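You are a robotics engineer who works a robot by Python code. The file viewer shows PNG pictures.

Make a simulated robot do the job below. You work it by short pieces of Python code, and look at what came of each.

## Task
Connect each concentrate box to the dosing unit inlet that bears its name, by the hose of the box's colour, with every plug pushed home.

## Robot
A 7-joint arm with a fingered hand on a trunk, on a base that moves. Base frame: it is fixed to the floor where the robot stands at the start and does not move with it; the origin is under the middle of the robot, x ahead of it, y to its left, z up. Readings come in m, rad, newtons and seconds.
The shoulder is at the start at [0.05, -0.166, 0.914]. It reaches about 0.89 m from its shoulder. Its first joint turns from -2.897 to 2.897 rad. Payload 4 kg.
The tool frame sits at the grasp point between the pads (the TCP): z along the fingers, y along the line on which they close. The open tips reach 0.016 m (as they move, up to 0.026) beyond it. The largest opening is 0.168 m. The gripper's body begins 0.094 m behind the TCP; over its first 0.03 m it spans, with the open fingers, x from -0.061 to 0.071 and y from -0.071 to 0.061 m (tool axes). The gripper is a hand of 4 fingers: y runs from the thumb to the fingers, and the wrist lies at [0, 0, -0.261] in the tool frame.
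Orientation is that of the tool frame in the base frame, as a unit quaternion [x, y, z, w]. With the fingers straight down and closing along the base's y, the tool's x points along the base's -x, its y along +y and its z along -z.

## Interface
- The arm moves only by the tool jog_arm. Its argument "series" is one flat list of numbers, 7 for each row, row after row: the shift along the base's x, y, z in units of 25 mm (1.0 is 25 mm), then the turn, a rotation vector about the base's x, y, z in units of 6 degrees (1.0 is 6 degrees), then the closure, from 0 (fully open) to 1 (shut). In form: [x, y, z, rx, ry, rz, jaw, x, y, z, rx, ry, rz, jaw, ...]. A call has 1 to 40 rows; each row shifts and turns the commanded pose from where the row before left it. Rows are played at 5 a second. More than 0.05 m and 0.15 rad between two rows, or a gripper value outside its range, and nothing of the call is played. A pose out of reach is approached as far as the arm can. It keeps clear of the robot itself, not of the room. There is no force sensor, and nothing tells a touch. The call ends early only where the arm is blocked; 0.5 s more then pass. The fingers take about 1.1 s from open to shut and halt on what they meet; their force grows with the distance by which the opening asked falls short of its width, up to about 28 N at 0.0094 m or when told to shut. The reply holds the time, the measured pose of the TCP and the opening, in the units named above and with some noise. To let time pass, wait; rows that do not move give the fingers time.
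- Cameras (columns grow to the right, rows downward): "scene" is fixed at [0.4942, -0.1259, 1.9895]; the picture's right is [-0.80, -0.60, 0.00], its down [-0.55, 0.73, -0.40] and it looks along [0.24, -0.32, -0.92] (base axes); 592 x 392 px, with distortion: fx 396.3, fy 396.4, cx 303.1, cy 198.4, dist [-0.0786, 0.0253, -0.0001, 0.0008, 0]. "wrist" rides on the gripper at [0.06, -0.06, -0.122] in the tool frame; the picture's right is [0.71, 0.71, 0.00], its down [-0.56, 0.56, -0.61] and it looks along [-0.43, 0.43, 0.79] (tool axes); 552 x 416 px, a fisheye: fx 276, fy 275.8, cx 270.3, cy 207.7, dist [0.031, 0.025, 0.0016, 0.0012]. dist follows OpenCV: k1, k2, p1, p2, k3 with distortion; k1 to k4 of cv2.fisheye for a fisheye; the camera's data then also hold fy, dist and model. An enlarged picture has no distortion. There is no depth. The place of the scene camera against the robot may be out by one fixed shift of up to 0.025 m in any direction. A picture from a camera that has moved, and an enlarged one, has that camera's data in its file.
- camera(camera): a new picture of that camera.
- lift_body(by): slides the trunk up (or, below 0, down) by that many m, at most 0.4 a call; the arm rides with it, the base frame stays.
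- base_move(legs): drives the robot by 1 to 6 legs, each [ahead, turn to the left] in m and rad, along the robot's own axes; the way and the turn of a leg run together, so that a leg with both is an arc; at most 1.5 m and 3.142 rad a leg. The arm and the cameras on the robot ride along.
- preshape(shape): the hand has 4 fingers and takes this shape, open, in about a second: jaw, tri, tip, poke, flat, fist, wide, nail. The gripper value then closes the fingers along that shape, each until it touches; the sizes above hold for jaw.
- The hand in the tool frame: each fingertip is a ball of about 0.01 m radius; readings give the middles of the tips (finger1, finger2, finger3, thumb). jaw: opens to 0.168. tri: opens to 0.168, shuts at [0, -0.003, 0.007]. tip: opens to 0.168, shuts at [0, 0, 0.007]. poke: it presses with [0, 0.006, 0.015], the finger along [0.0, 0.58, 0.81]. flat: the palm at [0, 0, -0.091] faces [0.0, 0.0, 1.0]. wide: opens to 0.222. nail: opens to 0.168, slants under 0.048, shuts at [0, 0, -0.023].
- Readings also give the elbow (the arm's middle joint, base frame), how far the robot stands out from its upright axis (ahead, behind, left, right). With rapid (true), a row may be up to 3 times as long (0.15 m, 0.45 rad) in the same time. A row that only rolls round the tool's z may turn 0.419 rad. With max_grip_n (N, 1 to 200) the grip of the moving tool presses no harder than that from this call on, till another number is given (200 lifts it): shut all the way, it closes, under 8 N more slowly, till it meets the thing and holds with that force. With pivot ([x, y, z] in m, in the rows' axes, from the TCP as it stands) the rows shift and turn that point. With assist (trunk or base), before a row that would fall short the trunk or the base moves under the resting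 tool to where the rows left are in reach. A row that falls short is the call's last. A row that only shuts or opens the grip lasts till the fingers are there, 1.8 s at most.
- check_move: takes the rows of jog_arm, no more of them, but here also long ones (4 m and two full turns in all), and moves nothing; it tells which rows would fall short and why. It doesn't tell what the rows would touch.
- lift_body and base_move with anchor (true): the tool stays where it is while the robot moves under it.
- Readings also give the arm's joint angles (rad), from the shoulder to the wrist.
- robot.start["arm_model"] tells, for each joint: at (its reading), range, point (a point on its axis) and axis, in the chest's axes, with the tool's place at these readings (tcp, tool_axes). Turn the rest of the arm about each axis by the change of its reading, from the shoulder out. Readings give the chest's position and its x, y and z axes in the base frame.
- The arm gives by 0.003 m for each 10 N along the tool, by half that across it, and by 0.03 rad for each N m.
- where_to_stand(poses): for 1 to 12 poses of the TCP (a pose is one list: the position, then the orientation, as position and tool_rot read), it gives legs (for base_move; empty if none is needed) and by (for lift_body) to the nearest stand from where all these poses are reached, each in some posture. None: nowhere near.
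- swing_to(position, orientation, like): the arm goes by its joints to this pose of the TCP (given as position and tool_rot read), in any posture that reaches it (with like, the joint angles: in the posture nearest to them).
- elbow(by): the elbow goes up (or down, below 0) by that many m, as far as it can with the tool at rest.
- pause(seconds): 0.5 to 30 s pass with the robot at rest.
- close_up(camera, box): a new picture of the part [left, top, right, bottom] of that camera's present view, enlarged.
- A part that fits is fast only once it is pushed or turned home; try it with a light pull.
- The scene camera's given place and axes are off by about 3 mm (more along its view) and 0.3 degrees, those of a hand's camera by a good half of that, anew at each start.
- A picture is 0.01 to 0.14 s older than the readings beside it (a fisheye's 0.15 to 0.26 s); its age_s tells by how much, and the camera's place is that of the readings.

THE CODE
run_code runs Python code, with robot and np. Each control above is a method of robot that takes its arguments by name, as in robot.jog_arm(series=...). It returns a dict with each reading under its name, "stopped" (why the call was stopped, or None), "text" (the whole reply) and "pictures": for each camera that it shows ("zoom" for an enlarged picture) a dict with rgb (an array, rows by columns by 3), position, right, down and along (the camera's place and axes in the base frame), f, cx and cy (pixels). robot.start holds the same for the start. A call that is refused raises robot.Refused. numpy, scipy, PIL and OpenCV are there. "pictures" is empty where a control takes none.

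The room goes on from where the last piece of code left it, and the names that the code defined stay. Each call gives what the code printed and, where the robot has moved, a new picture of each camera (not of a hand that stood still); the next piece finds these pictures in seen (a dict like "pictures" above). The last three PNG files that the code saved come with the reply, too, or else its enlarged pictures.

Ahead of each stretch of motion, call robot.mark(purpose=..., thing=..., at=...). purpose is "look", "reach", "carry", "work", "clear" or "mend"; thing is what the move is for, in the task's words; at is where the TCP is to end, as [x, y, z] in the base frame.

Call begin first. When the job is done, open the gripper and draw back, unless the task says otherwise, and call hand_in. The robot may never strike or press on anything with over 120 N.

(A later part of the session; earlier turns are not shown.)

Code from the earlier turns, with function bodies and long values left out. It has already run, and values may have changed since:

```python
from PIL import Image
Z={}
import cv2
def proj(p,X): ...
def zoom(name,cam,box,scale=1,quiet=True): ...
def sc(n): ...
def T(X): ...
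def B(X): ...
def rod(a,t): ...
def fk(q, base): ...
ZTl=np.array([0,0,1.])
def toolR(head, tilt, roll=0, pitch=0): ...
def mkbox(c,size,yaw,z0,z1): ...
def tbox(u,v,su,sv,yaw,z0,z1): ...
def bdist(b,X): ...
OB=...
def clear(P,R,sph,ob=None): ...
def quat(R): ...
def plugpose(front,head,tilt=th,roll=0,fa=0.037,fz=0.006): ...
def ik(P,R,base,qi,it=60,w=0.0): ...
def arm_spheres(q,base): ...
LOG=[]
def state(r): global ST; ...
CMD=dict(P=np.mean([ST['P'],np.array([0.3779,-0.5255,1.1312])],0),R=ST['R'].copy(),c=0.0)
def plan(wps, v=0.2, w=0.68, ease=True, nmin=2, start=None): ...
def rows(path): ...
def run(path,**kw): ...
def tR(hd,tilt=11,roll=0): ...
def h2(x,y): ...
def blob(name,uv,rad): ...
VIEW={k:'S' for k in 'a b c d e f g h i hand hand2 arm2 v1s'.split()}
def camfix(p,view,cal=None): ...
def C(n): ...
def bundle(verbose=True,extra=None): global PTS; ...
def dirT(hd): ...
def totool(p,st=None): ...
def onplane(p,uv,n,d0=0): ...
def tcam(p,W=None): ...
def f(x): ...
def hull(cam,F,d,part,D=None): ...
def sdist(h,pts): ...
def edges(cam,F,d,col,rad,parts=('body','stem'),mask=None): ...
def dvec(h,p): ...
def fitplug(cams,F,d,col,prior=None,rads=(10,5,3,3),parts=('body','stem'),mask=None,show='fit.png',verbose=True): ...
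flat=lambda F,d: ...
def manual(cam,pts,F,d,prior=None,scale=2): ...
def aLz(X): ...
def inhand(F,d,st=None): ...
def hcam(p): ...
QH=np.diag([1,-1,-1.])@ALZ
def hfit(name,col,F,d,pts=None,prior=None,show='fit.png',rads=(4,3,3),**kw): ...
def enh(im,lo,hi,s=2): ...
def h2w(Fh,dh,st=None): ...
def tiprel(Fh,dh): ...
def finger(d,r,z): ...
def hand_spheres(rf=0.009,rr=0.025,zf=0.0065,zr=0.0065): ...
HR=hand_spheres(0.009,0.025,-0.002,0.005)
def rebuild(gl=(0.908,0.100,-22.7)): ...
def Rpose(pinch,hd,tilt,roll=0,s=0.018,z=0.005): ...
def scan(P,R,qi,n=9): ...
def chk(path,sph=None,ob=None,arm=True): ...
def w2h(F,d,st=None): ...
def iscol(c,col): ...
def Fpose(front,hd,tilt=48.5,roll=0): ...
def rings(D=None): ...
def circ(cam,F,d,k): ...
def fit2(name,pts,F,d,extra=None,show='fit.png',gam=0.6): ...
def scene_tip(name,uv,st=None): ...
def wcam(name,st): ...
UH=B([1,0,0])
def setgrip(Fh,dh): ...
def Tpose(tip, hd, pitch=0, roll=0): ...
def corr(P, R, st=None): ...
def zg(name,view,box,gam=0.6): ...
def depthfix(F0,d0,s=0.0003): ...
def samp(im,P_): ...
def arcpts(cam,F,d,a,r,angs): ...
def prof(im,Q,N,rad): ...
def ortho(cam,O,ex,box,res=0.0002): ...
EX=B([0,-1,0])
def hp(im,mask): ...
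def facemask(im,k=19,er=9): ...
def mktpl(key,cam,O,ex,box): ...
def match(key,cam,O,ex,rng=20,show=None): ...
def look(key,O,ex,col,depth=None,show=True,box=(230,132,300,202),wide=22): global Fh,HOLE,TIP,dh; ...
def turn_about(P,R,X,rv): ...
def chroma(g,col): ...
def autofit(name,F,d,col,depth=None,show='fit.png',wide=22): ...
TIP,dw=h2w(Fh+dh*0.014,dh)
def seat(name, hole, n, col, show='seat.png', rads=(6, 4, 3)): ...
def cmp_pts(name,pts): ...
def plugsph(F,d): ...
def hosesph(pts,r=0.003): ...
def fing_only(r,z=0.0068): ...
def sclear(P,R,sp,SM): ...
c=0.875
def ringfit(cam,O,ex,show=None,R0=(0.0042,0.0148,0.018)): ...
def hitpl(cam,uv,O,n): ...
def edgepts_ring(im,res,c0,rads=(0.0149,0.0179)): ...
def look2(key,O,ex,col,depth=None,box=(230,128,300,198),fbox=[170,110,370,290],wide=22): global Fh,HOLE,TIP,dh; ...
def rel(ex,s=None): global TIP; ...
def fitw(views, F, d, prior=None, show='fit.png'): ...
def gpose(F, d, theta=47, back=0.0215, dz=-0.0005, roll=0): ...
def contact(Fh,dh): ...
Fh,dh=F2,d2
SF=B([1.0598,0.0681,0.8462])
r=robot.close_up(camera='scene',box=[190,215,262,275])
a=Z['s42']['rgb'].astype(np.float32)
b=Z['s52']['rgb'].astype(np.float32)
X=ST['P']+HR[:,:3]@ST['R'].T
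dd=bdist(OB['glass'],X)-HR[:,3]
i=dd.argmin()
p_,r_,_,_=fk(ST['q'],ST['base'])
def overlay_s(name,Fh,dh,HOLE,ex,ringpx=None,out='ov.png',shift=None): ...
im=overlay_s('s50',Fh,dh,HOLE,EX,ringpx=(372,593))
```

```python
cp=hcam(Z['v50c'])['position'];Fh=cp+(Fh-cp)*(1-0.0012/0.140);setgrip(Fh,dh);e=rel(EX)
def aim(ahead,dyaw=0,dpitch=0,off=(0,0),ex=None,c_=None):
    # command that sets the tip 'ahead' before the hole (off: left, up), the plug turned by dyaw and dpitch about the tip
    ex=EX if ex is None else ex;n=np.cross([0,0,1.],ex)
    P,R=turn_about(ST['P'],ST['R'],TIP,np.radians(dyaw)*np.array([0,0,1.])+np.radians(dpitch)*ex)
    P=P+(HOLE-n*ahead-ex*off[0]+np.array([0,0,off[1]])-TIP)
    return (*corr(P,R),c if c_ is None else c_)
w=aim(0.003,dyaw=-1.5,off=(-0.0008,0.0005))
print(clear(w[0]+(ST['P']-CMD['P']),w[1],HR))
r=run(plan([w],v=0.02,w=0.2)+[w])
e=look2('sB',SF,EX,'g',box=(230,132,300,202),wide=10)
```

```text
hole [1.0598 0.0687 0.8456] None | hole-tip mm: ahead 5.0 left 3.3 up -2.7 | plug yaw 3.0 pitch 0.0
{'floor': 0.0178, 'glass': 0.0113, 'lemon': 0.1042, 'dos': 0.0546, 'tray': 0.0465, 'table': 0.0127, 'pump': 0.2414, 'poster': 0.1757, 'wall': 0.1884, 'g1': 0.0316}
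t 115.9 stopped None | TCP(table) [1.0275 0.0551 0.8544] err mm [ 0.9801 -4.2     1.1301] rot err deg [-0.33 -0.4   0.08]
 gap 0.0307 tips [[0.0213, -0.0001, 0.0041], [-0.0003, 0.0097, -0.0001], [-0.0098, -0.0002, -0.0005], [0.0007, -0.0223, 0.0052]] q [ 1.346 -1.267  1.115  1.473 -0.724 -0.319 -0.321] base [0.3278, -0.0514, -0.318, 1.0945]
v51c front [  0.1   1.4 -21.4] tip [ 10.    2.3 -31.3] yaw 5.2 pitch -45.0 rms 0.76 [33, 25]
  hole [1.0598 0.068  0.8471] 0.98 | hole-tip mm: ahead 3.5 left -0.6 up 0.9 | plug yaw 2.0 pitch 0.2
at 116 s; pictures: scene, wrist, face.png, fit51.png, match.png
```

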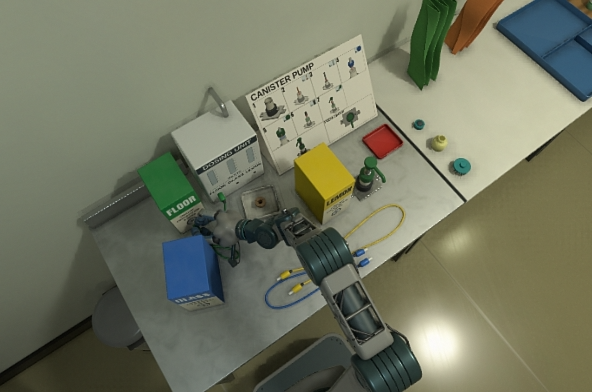

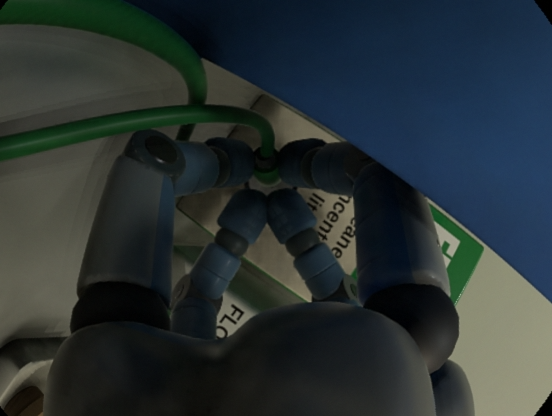

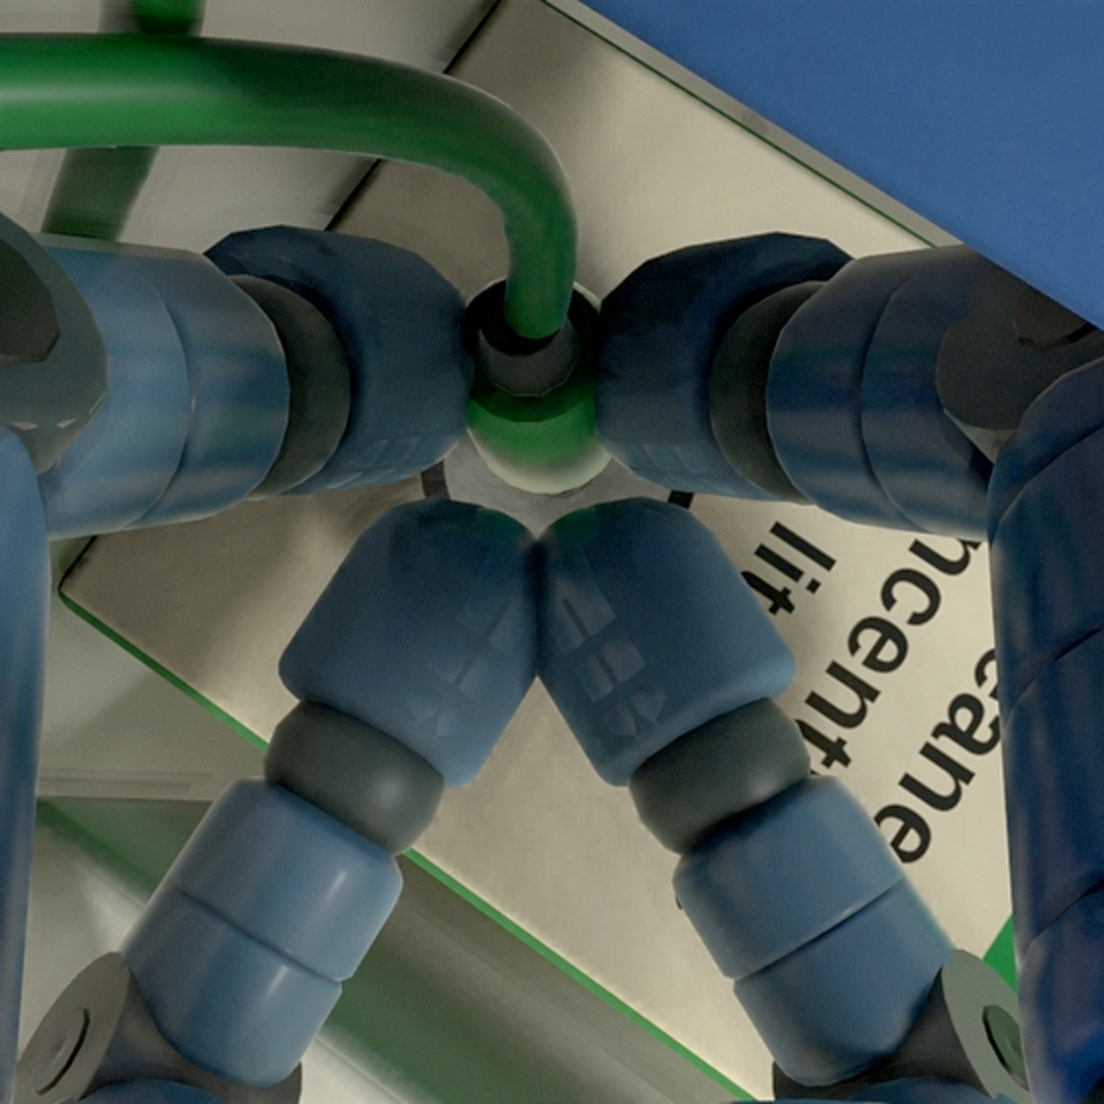

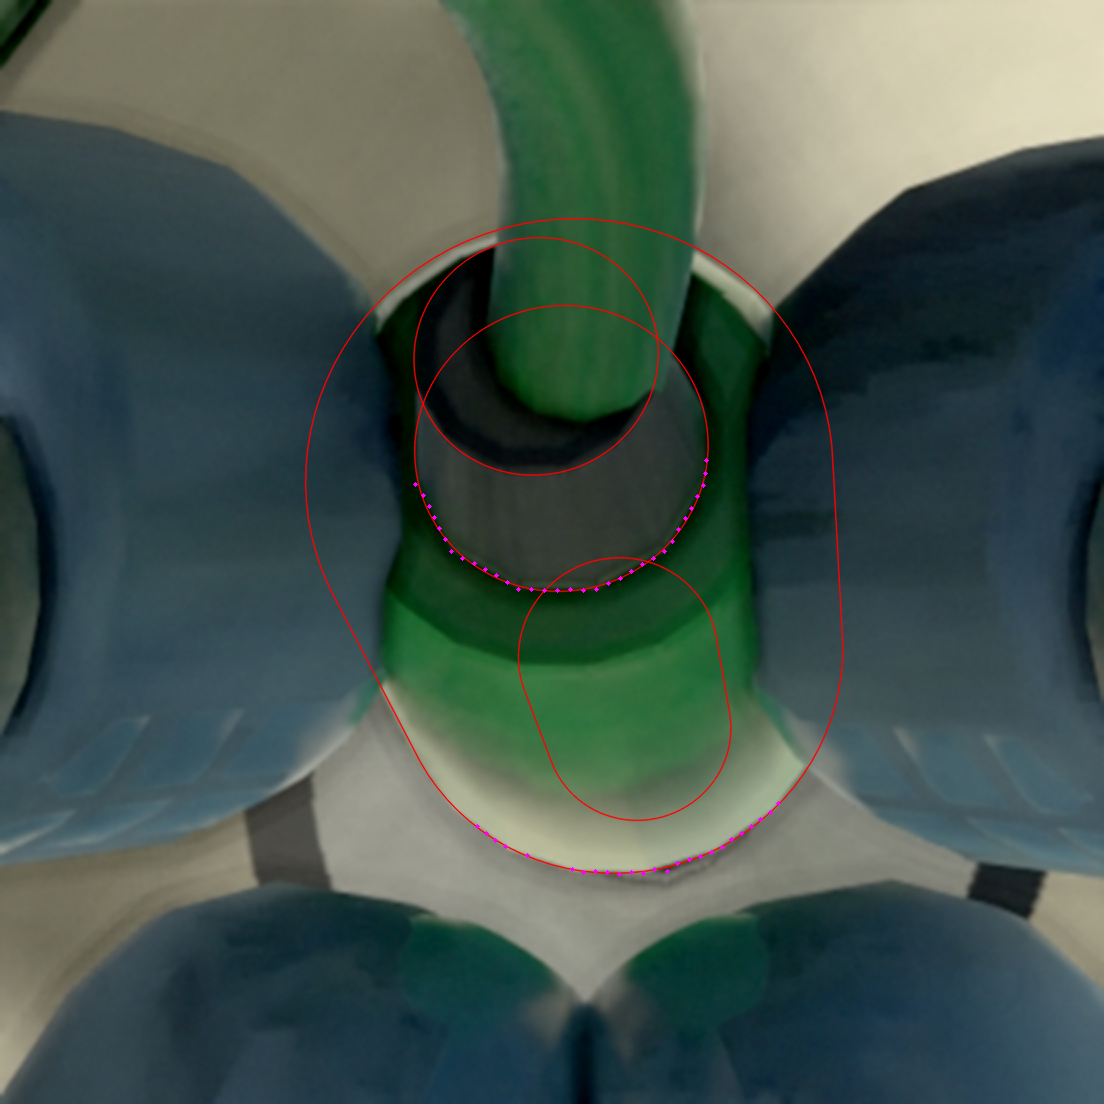

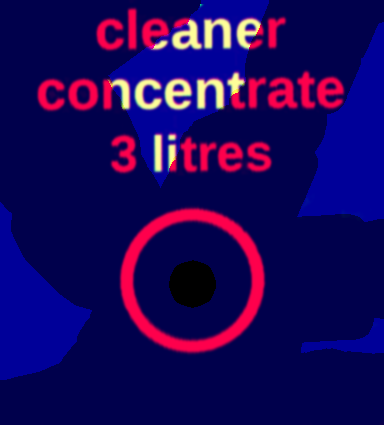

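```python
def step(fwd,left=0,up_=0,ex=None,n=1,hold=1,c_=None,**kw):
    ex=EX if ex is None else ex;nn=np.cross([0,0,1.],ex);P0=CMD['P'].copy();D=(nn*fwd-ex*left+np.array([0,0,up_]))*1e-3
    cc=CMD['c'] if c_ is None else c_
    pa=[(P0+D*(i+1)/n,CMD['R'],cc) for i in range(n)];return run(pa+[pa[-1]]*hold,**kw)
r=step(2.0,-0.4,1.1)
e=look2('sB',SF,EX,'g',box=(230,132,300,202),wide=8)
p=zoom('s52b','scene',[180,205,220,232],1);VIEW['s52b']='S'
im=overlay_s('s52b',Fh,dh,HOLE,EX,ringpx=(369,593-146))
Image.fromarray(cv2.resize(im[294:640,180:620],None,fx=2.5,fy=2.5,interpolation=cv2.INTER_CUBIC)).save('ov.png')
```

```text
t 116.3 stopped None | TCP(table) [1.0289 0.0569 0.8543] err mm [ 0.3812 -1.9733 -0.0699] rot err deg [-0.09 -0.15  0.  ]
 gap 0.0307 tips [[0.0213, -0.0001, 0.0041], [-0.0003, 0.0097, -0.0001], [-0.0098, -0.0002, -0.0005], [0.0007, -0.0223, 0.0052]] q [ 1.339 -1.26   1.117  1.468 -0.724 -0.316 -0.318] base [0.3278, -0.0514, -0.318, 1.0945]
v52c front [  0.1   1.3 -21.4] tip [ 10.    2.1 -31.3] yaw 4.9 pitch -45.1 rms 0.74 [33, 19]
  hole [1.0598 0.069  0.8461] 0.98 | hole-tip mm: ahead 2.1 left -1.3 up 0.2 | plug yaw 1.8 pitch -0.2
shift px [-0.3679  8.3542]
at 116 s; pictures: scene, wrist, match.png, s52b.png, ov.png
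```

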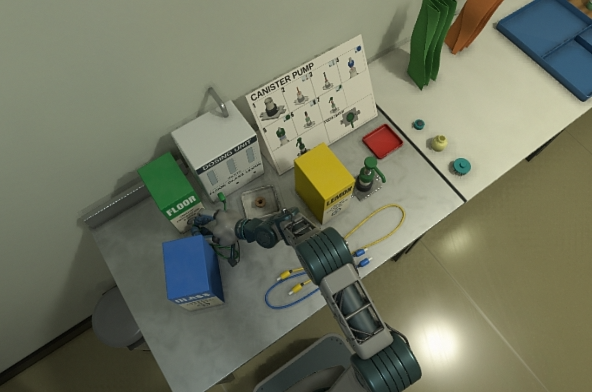

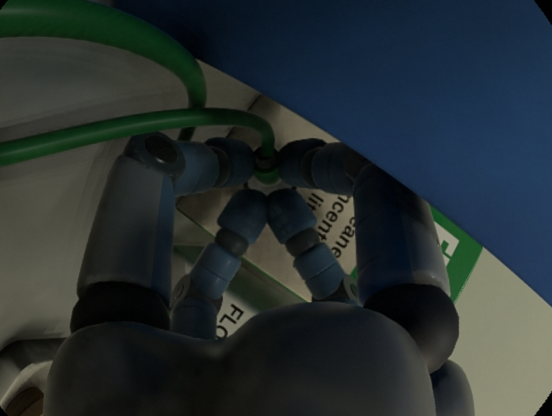

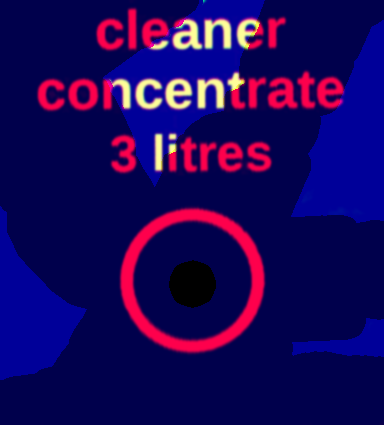

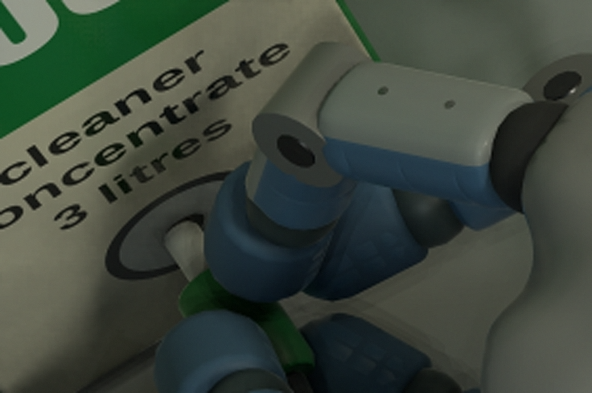

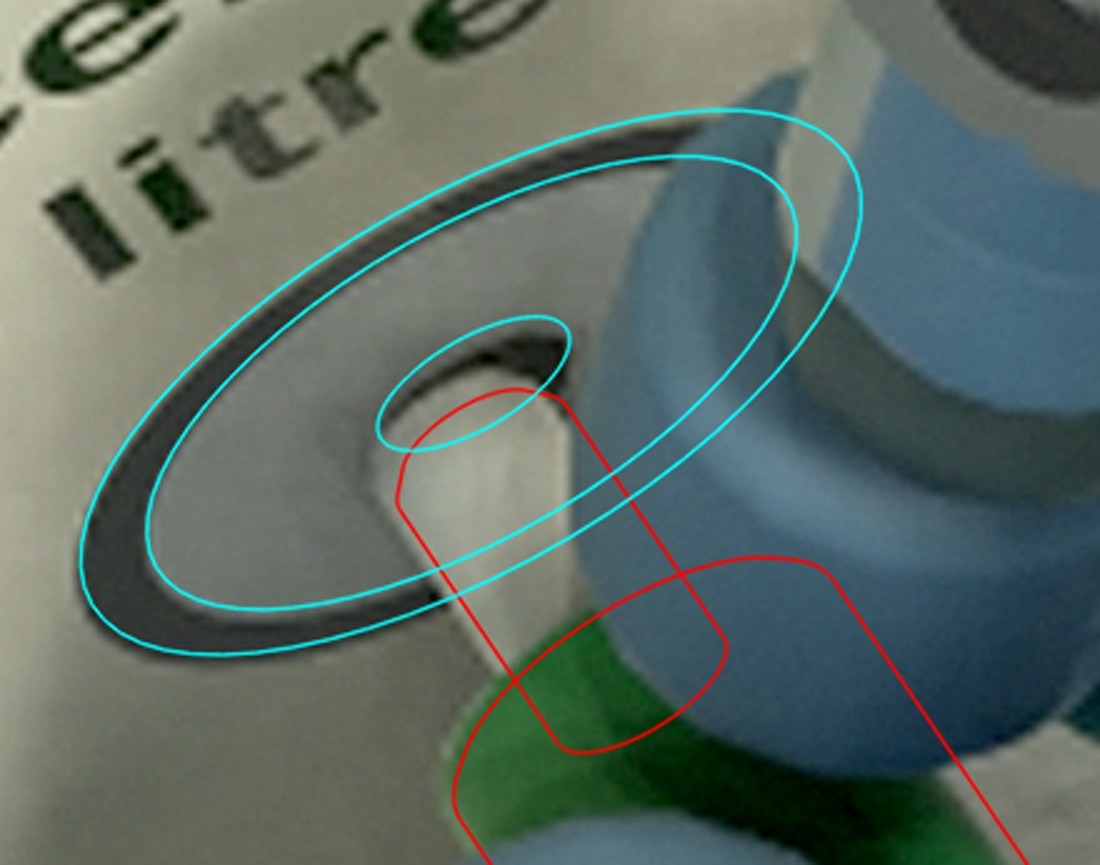

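```python
r=step(0,-1.6,0.4)
e=look2('sB',SF,EX,'g',box=(230,132,300,202),wide=8)
def sview(name,box,ringpx,crop,ex=None):
    zoom(name,'scene',box,1);VIEW[name]='S'
    im=overlay_s(name,Fh,dh,HOLE,EX if ex is None else ex,ringpx=ringpx)
    Image.fromarray(cv2.resize(im[crop[1]:crop[3],crop[0]:crop[2]],None,fx=2.5,fy=2.5,interpolation=cv2.INTER_CUBIC)).save('ov.png')
sview('s53',[180,205,220,232],(369,450),(180,294,620,640))
```

```text
t 116.9 stopped None | TCP(table) [1.0297 0.0554 0.8556] err mm [ 1.1953 -1.8955  0.8301] rot err deg [-0.09 -0.21  0.07]
 gap 0.0307 tips [[0.0213, -0.0001, 0.0041], [-0.0003, 0.0097, -0.0001], [-0.0098, -0.0002, -0.0005], [0.0007, -0.0223, 0.0052]] q [ 1.34  -1.26   1.115  1.47  -0.726 -0.314 -0.318] base [0.3278, -0.0514, -0.318, 1.0945]
v53c front [  0.1   1.3 -21.3] tip [ 10.    2.2 -31.2] yaw 5.0 pitch -45.0 rms 0.7 [33, 23]
  hole [1.0598 0.0677 0.8467] 0.99 | hole-tip mm: ahead 1.3 left -1.1 up -0.6 | plug yaw 1.9 pitch -0.0
shift px [-10.0945  20.0578]
at 117 s; pictures: scene, wrist, match.png, s53.png, ov.png
```

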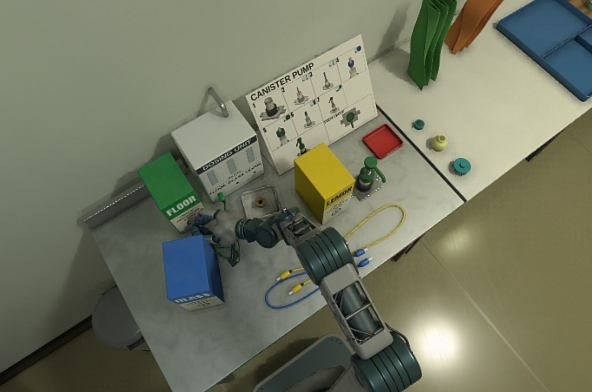

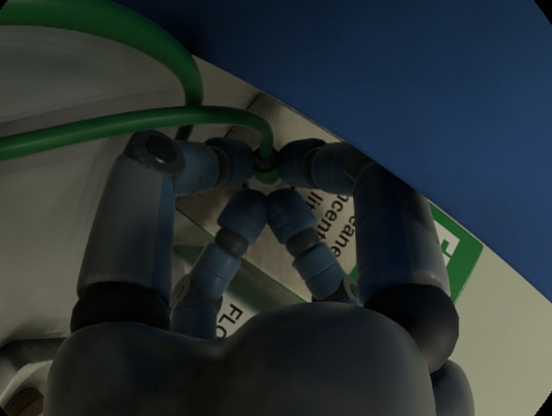

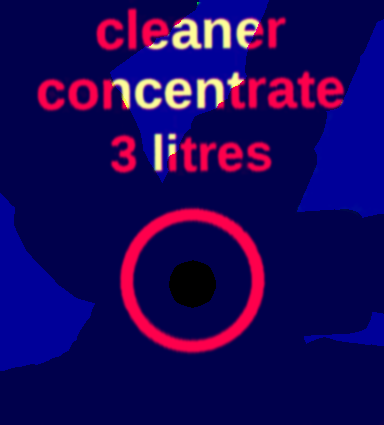

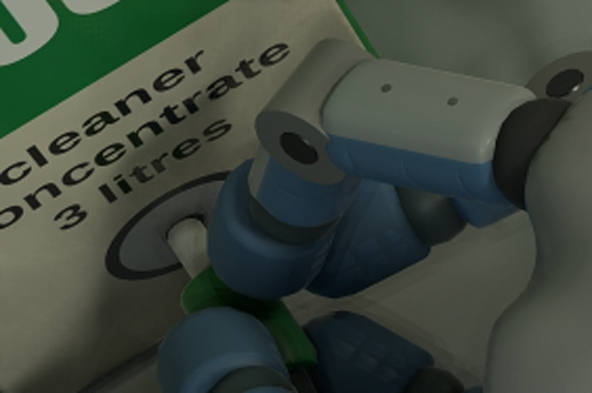

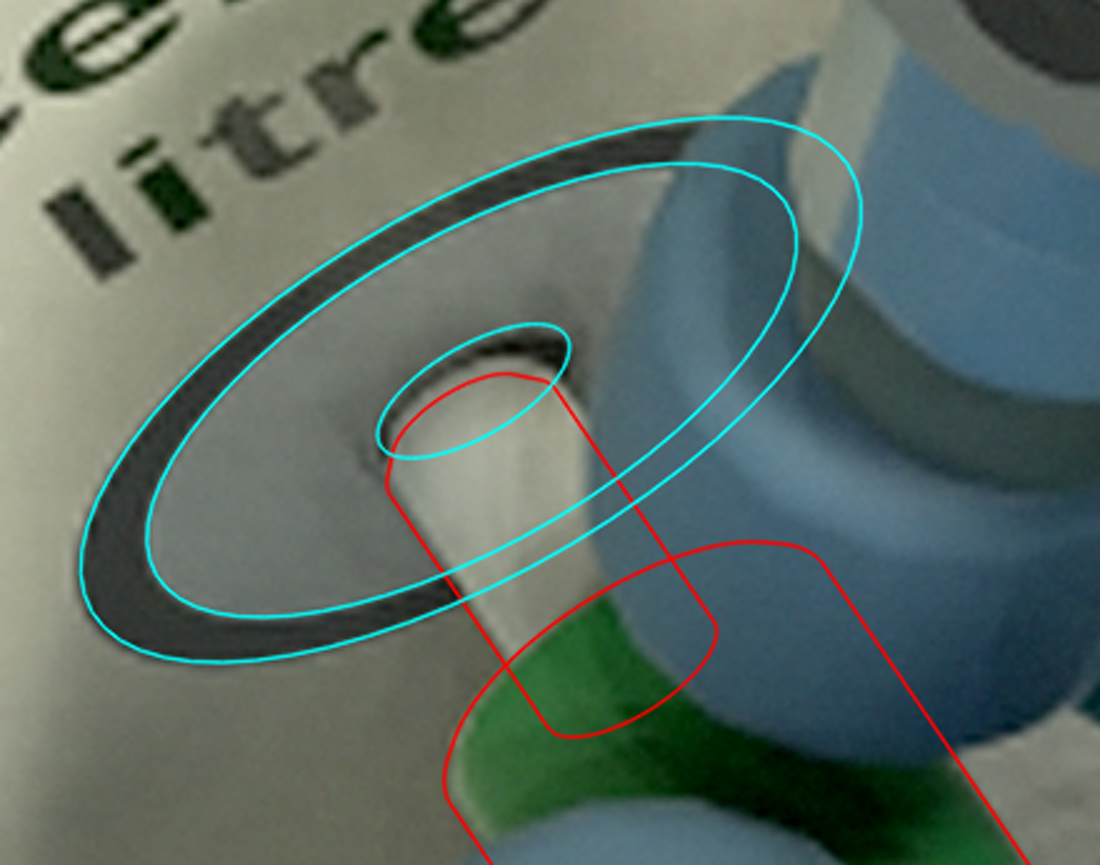

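```python
robot.mark(purpose='work',thing='green plug into the FLOOR box socket',at=[float(x) for x in ST['P']+UH*0.015])
P0=CMD['P'].copy()
pa=[(P0+B([f_*1e-3,l_*1e-3,z_*1e-3]),CMD['R'],c) for f_,l_,z_ in((0,-1.1,-0.2),(0.5,-1.1,-0.2),(2,-1.1,-0.2),(4,-1.1,-0.2),(4,-1.1,-0.2))]
r=run(pa)
e=look2('sB',SF,EX,'g',box=(230,132,300,202),wide=14)
sview('s54',[180,205,220,232],(369,450),(180,294,620,640))
```

```text
t 118.0 stopped None | TCP(table) [1.0313 0.0544 0.8536] err mm [-1.2286 -1.7525 -0.9699] rot err deg [-0.11 -0.12  0.2 ]
 gap 0.031 tips [[0.0213, -0.0001, 0.0041], [-0.0003, 0.0097, -0.0001], [-0.0098, -0.0002, -0.0005], [0.0007, -0.0223, 0.0052]] q [ 1.33  -1.246  1.122  1.454 -0.728 -0.304 -0.312] base [0.3278, -0.0514, -0.318, 1.0945]
v54c front [ -0.    1.2 -21.5] tip [  9.8   2.  -31.4] yaw 4.9 pitch -45.3 rms 0.66 [33, 28]
  hole [1.0598 0.0679 0.8453] 0.99 | hole-tip mm: ahead -0.2 left -0.2 up 0.3 | plug yaw 2.2 pitch -0.4
shift px [-11.8614  14.33  ]
at 121 s; pictures: scene, wrist, match.png, s54.png, ov.png
```

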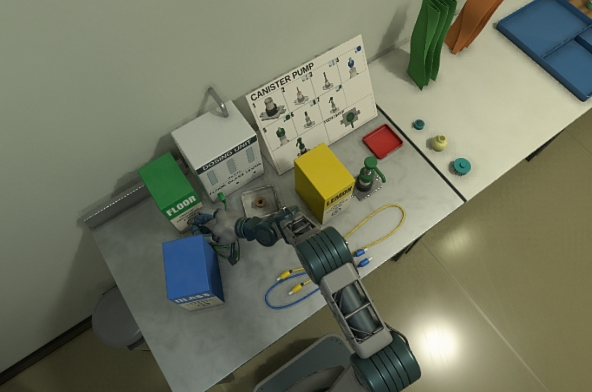

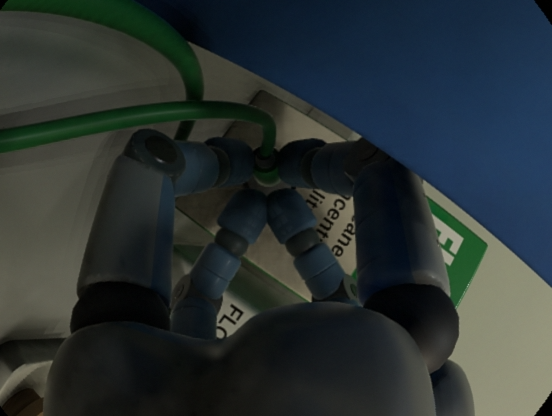

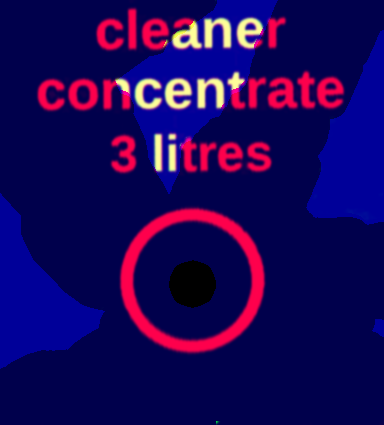

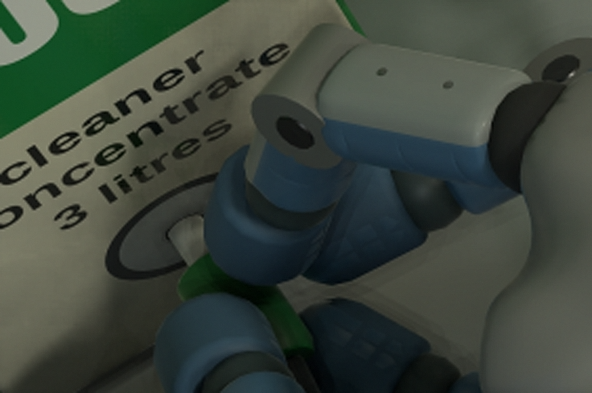

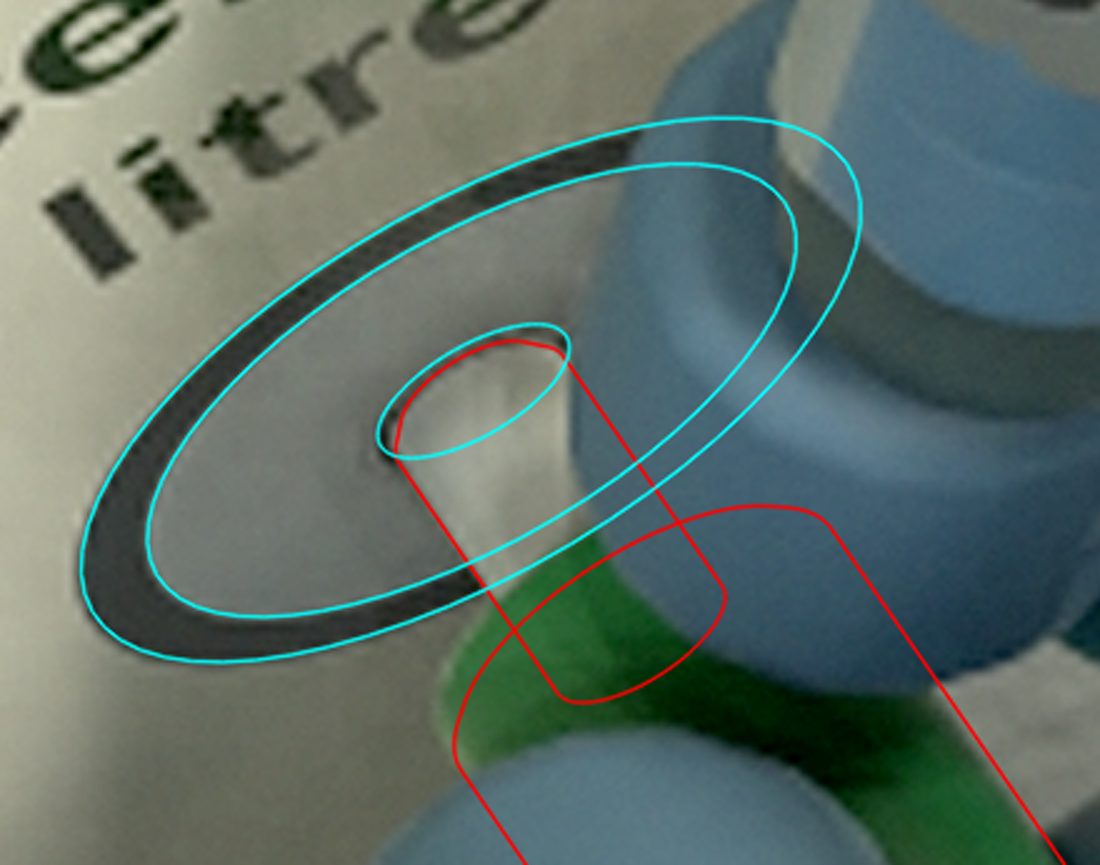

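```python
r=step(13.5,0,0.2,n=5,hold=1)
e=look2('sB',SF,EX,'g',box=(230,132,300,202),wide=14)
sview('s55',[180,205,220,232],(369,450),(180,294,620,640))
```

```text
t 124.9 stopped None | TCP(table) [1.0412 0.0552 0.8546] err mm [-4.7634 -1.0146 -0.1699] rot err deg [0.15 0.46 0.46]
 gap 0.0313 tips [[0.0198, -0.0006, 0.0038], [-0.0003, 0.0097, -0.0001], [-0.0098, -0.0002, -0.0005], [0.0007, -0.0223, 0.0052]] q [ 1.299 -1.211  1.136  1.415 -0.728 -0.272 -0.295] base [0.3277, -0.0514, -0.318, 1.0959]
v55c front [  0.4   1.1 -20.9] tip [ 10.6   2.  -30.5] yaw 4.9 pitch -42.9 rms 0.64 [33, 29]
  hole [1.0598 0.0673 0.8463] 0.99 | hole-tip mm: ahead -10.0 left -0.6 up -0.2 | plug yaw 0.6 pitch 0.5
shift px [-14.1058  20.5707]
at 128 s; pictures: scene, wrist, match.png, s55.png, ov.png
```

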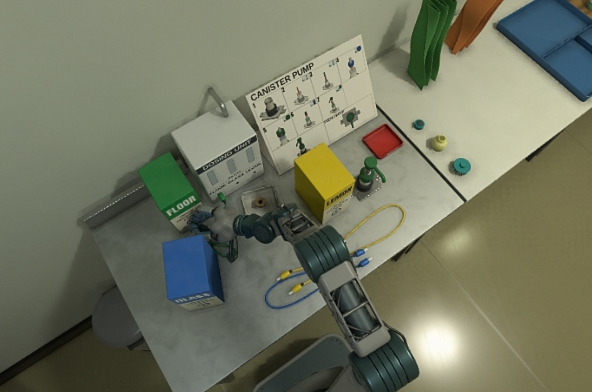

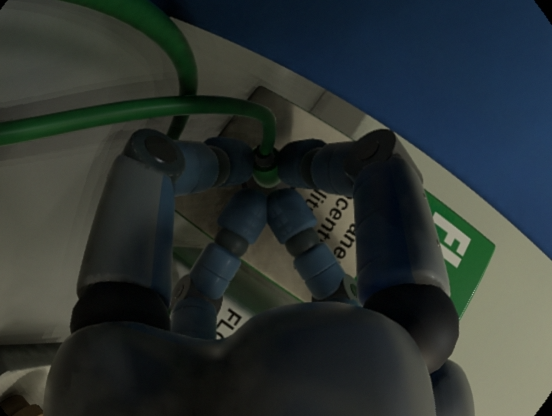

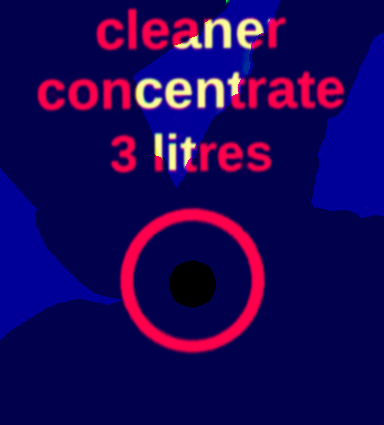

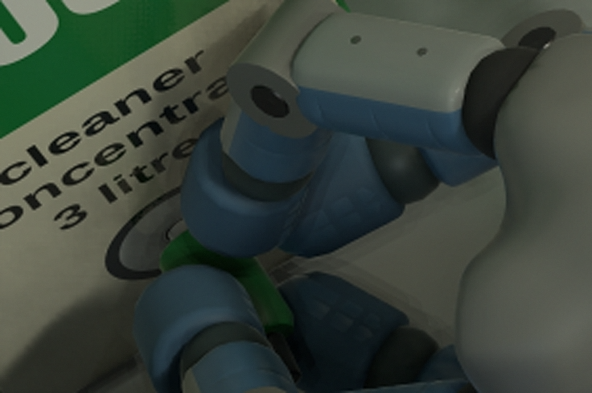

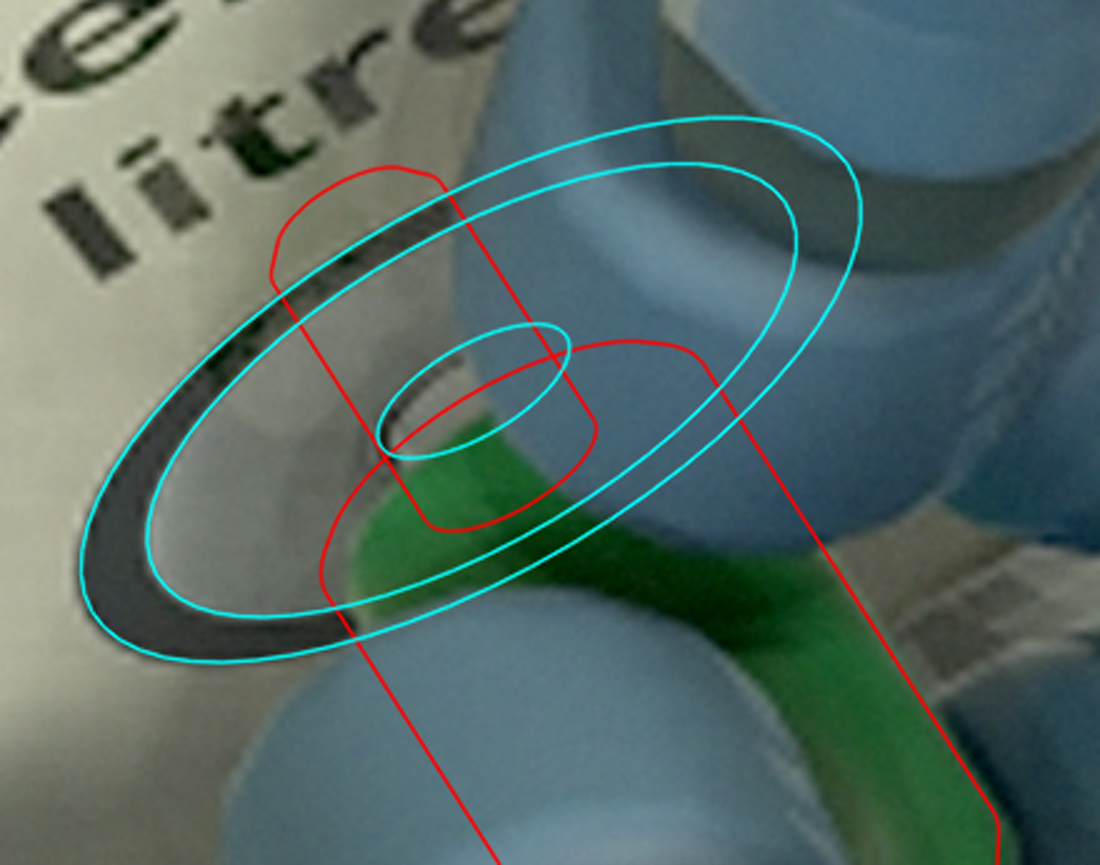

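```python
def lean(P,R,deg,st=None):
    st=st or ST;X=P+R@((st['tips'][0]+st['tips'][3])/2);l=R@QH.T@np.array([0,1.,0])
    return turn_about(P,R,X,-l*np.radians(deg))
P0,R0=CMD['P'].copy(),CMD['R'].copy();pa=[(P0,R0,c)]
for f_,dg_ in((1.5,2.5),(3.5,5),(5.5,7.5),(7.5,9),(7.5,9)):
    P_,R_=lean(P0,R0,dg_);pa.append((P_+UH*f_*1e-3+B([0,-0.0004,0]),R_,c))
print(np.degrees(np.arccos(-R0[2,2])),(R0@ZTl)@UH,(pa[-1][1]@ZTl)@UH,clear(pa[-1][0]-UH*0.006,pa[-1][1],HR))
assert (pa[-1][1]@ZTl)@UH>(R0@ZTl)@UH
r=run(pa,max_grip_n=25)
sview('s56',[180,205,220,232],(369,450),(180,294,620,640))
e=look2('sB',SF,EX,'g',box=(230,132,300,202),wide=40)
```

```text
63.7572216674037 0.687288196850544 0.7922200610031173 {'floor': 0.0016, 'glass': 0.0078, 'lemon': 0.1302, 'dos': 0.0452, 'tray': 0.0497, 'table': 0.0092, 'pump': 0.2672, 'poster': 0.1868, 'wall': 0.1722, 'g1': 0.0273}
t 131.7 stopped None | TCP(table) [1.0441 0.0548 0.854 ] err mm [-7.129  -0.2105 -1.4798] rot err deg [0.01 1.05 1.16]
 gap 0.0304 tips [[0.0198, -0.0006, 0.0038], [0.0003, 0.0093, -0.0005], [-0.009, 0.0004, 0.0], [-0.0003, -0.0215, 0.0036]] q [ 1.323 -1.306  1.119  1.517 -0.616 -0.501 -0.269] base [0.3278, -0.0514, -0.318, 1.096]
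shift px [-14.1058  20.5707]
v56c front [ -1.3   1.  -22.6] tip [  7.7   1.9 -33.3] yaw 5.2 pitch -49.8 rms 0.63 [33, 28]
  hole [1.0598 0.0671 0.8456] 0.99 | hole-tip mm: ahead -15.1 left -0.2 up -0.0 | plug yaw -0.6 pitch 1.0
at 132 s; pictures: scene, wrist, face.png, fit56.png, match.png
```

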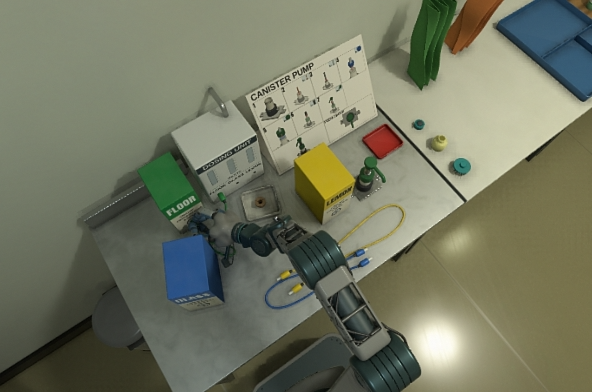

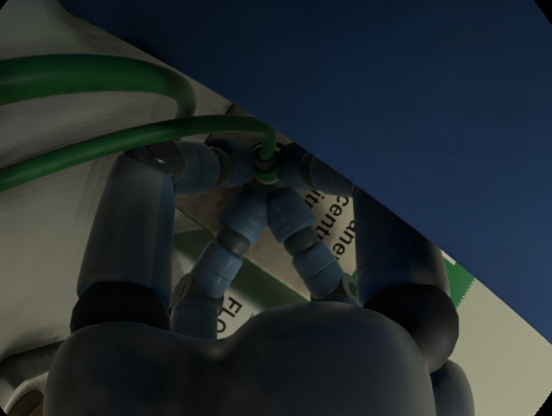

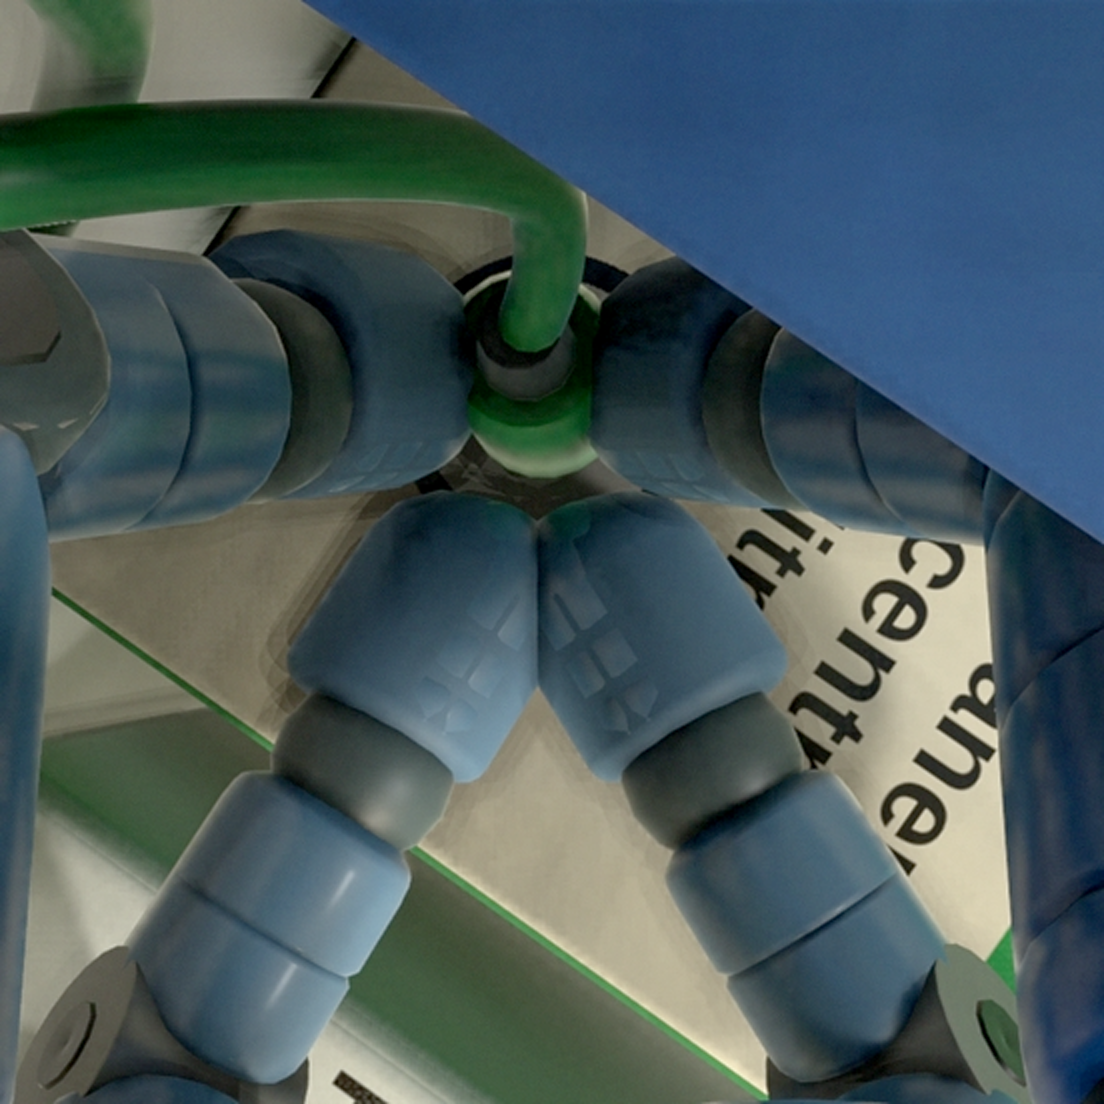

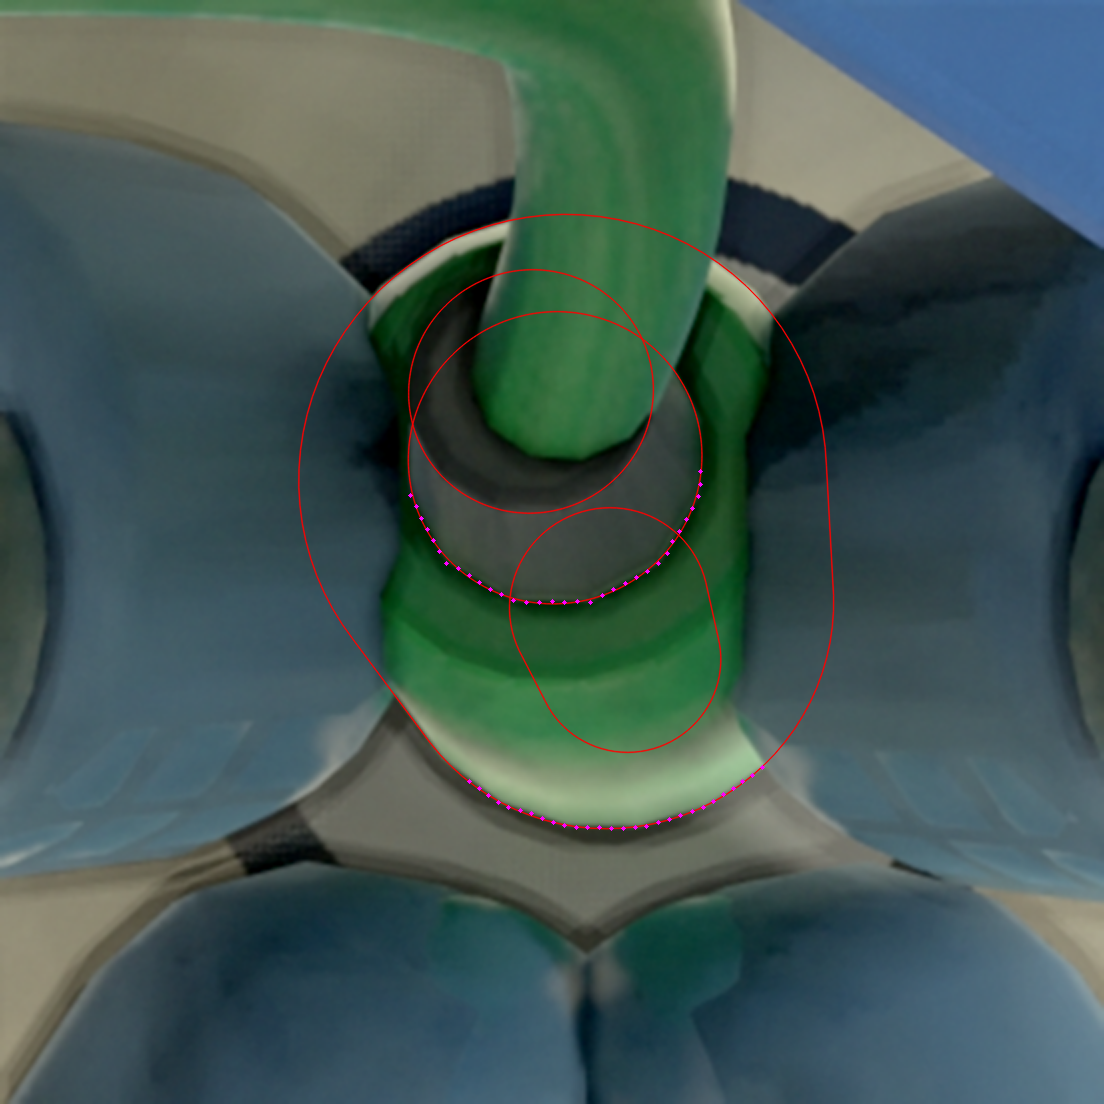

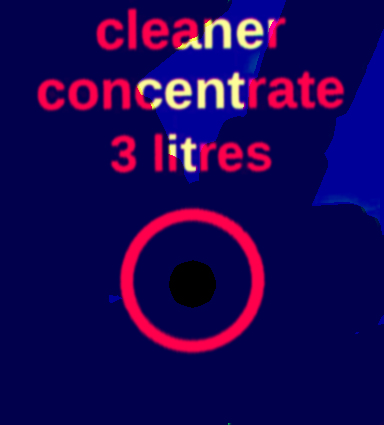

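View /tmp/ov.png

```text
The path /tmp/ov.png does not exist. Please provide a valid path.
```

```python
im=overlay_s('s56',Fh,dh,HOLE,EX,ringpx=(369,450))
raw=enh(255*(Z['s56']['rgb']/255.)**0.6,20,200,2)
Image.fromarray(np.hstack([cv2.resize(x[294:740,180:620],None,fx=2,fy=2,interpolation=cv2.INTER_CUBIC) for x in (im,raw)])).save('ov.png')
import os;print(os.getcwd())
```

```text
shift px [-17.8169  19.5201]
/workdir/runs/start0
at 132 s; pictures: ov.png
```

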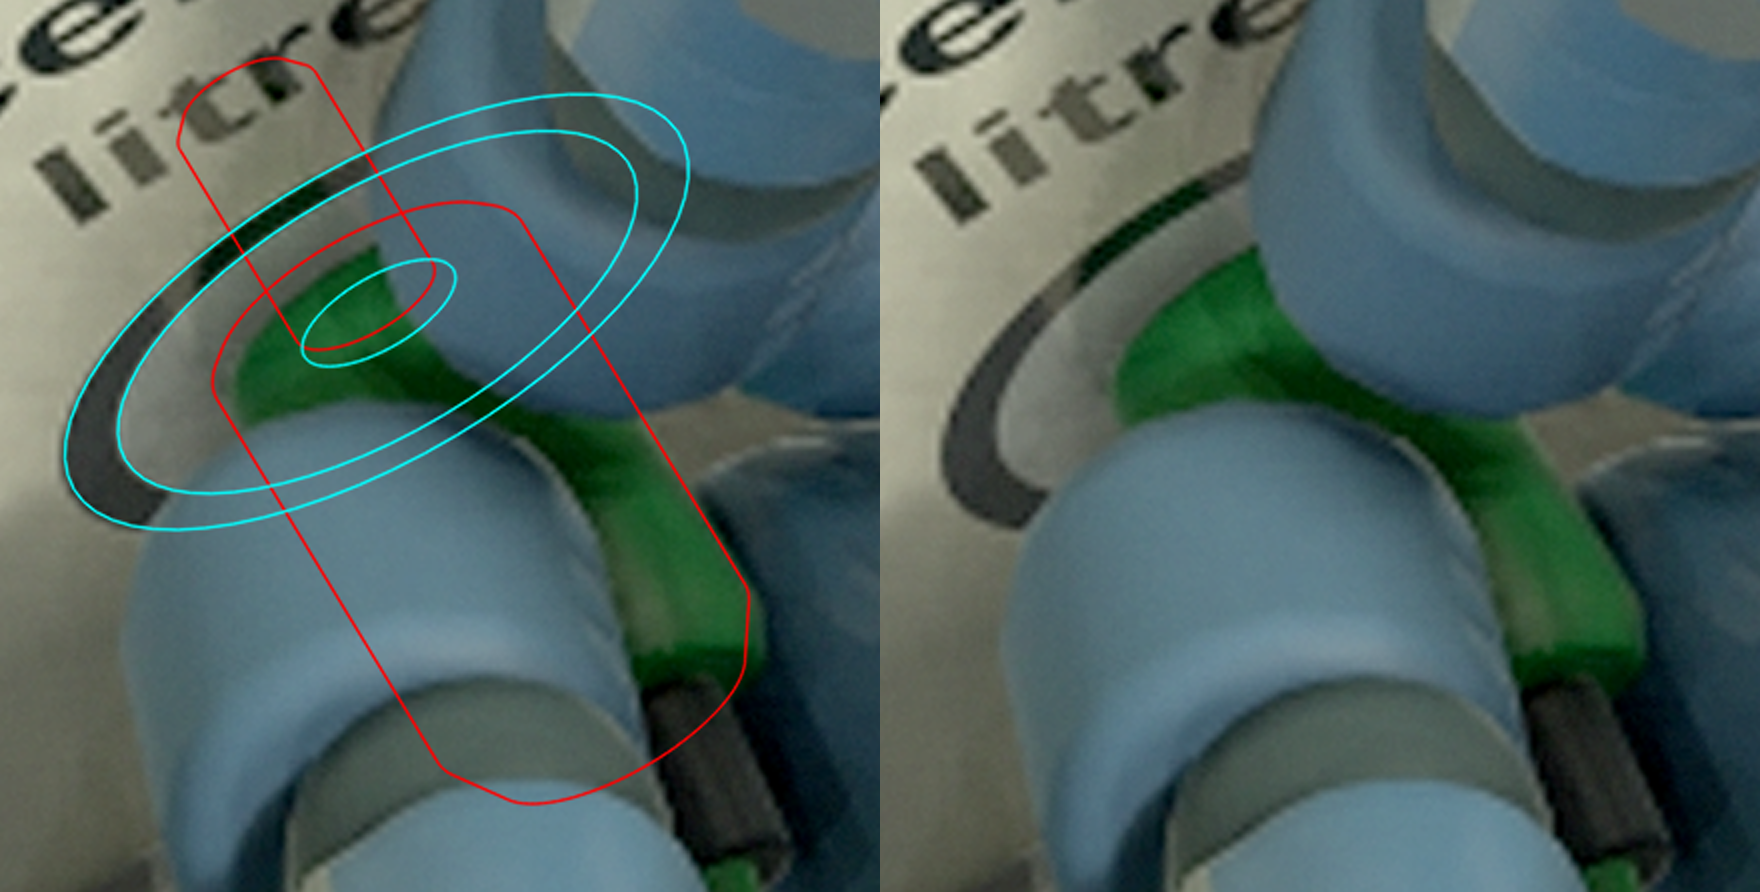

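```python
lag=(CMD['P']-ST['P'])@UH
r=step(-(lag*1e3+3.5),0,-0.5,n=3,hold=1)
zoom('s57','scene',[180,205,220,232],1);VIEW['s57']='S'
Image.fromarray(np.hstack([cv2.resize(enh(255*(Z[n]['rgb']/255.)**0.6,20,200,2)[294:740,180:620],None,fx=2,fy=2,interpolation=cv2.INTER_CUBIC) for n in ('s56','s57')])).save('ov.png')
```

```text
t 132.5 stopped None | TCP(table) [1.0431 0.0541 0.8545] err mm [ 2.453  -0.8691 -0.4798] rot err deg [-0.04  0.23  0.53]
 gap 0.0298 tips [[0.0198, -0.0006, 0.0038], [0.0003, 0.0093, -0.0005], [-0.009, 0.0004, 0.0], [0.0002, -0.0214, 0.005]] q [ 1.332 -1.323  1.112  1.539 -0.609 -0.532 -0.276] base [0.328, -0.0515, -0.318, 1.0951]
at 133 s; pictures: scene, wrist, s57.png, ov.png
```

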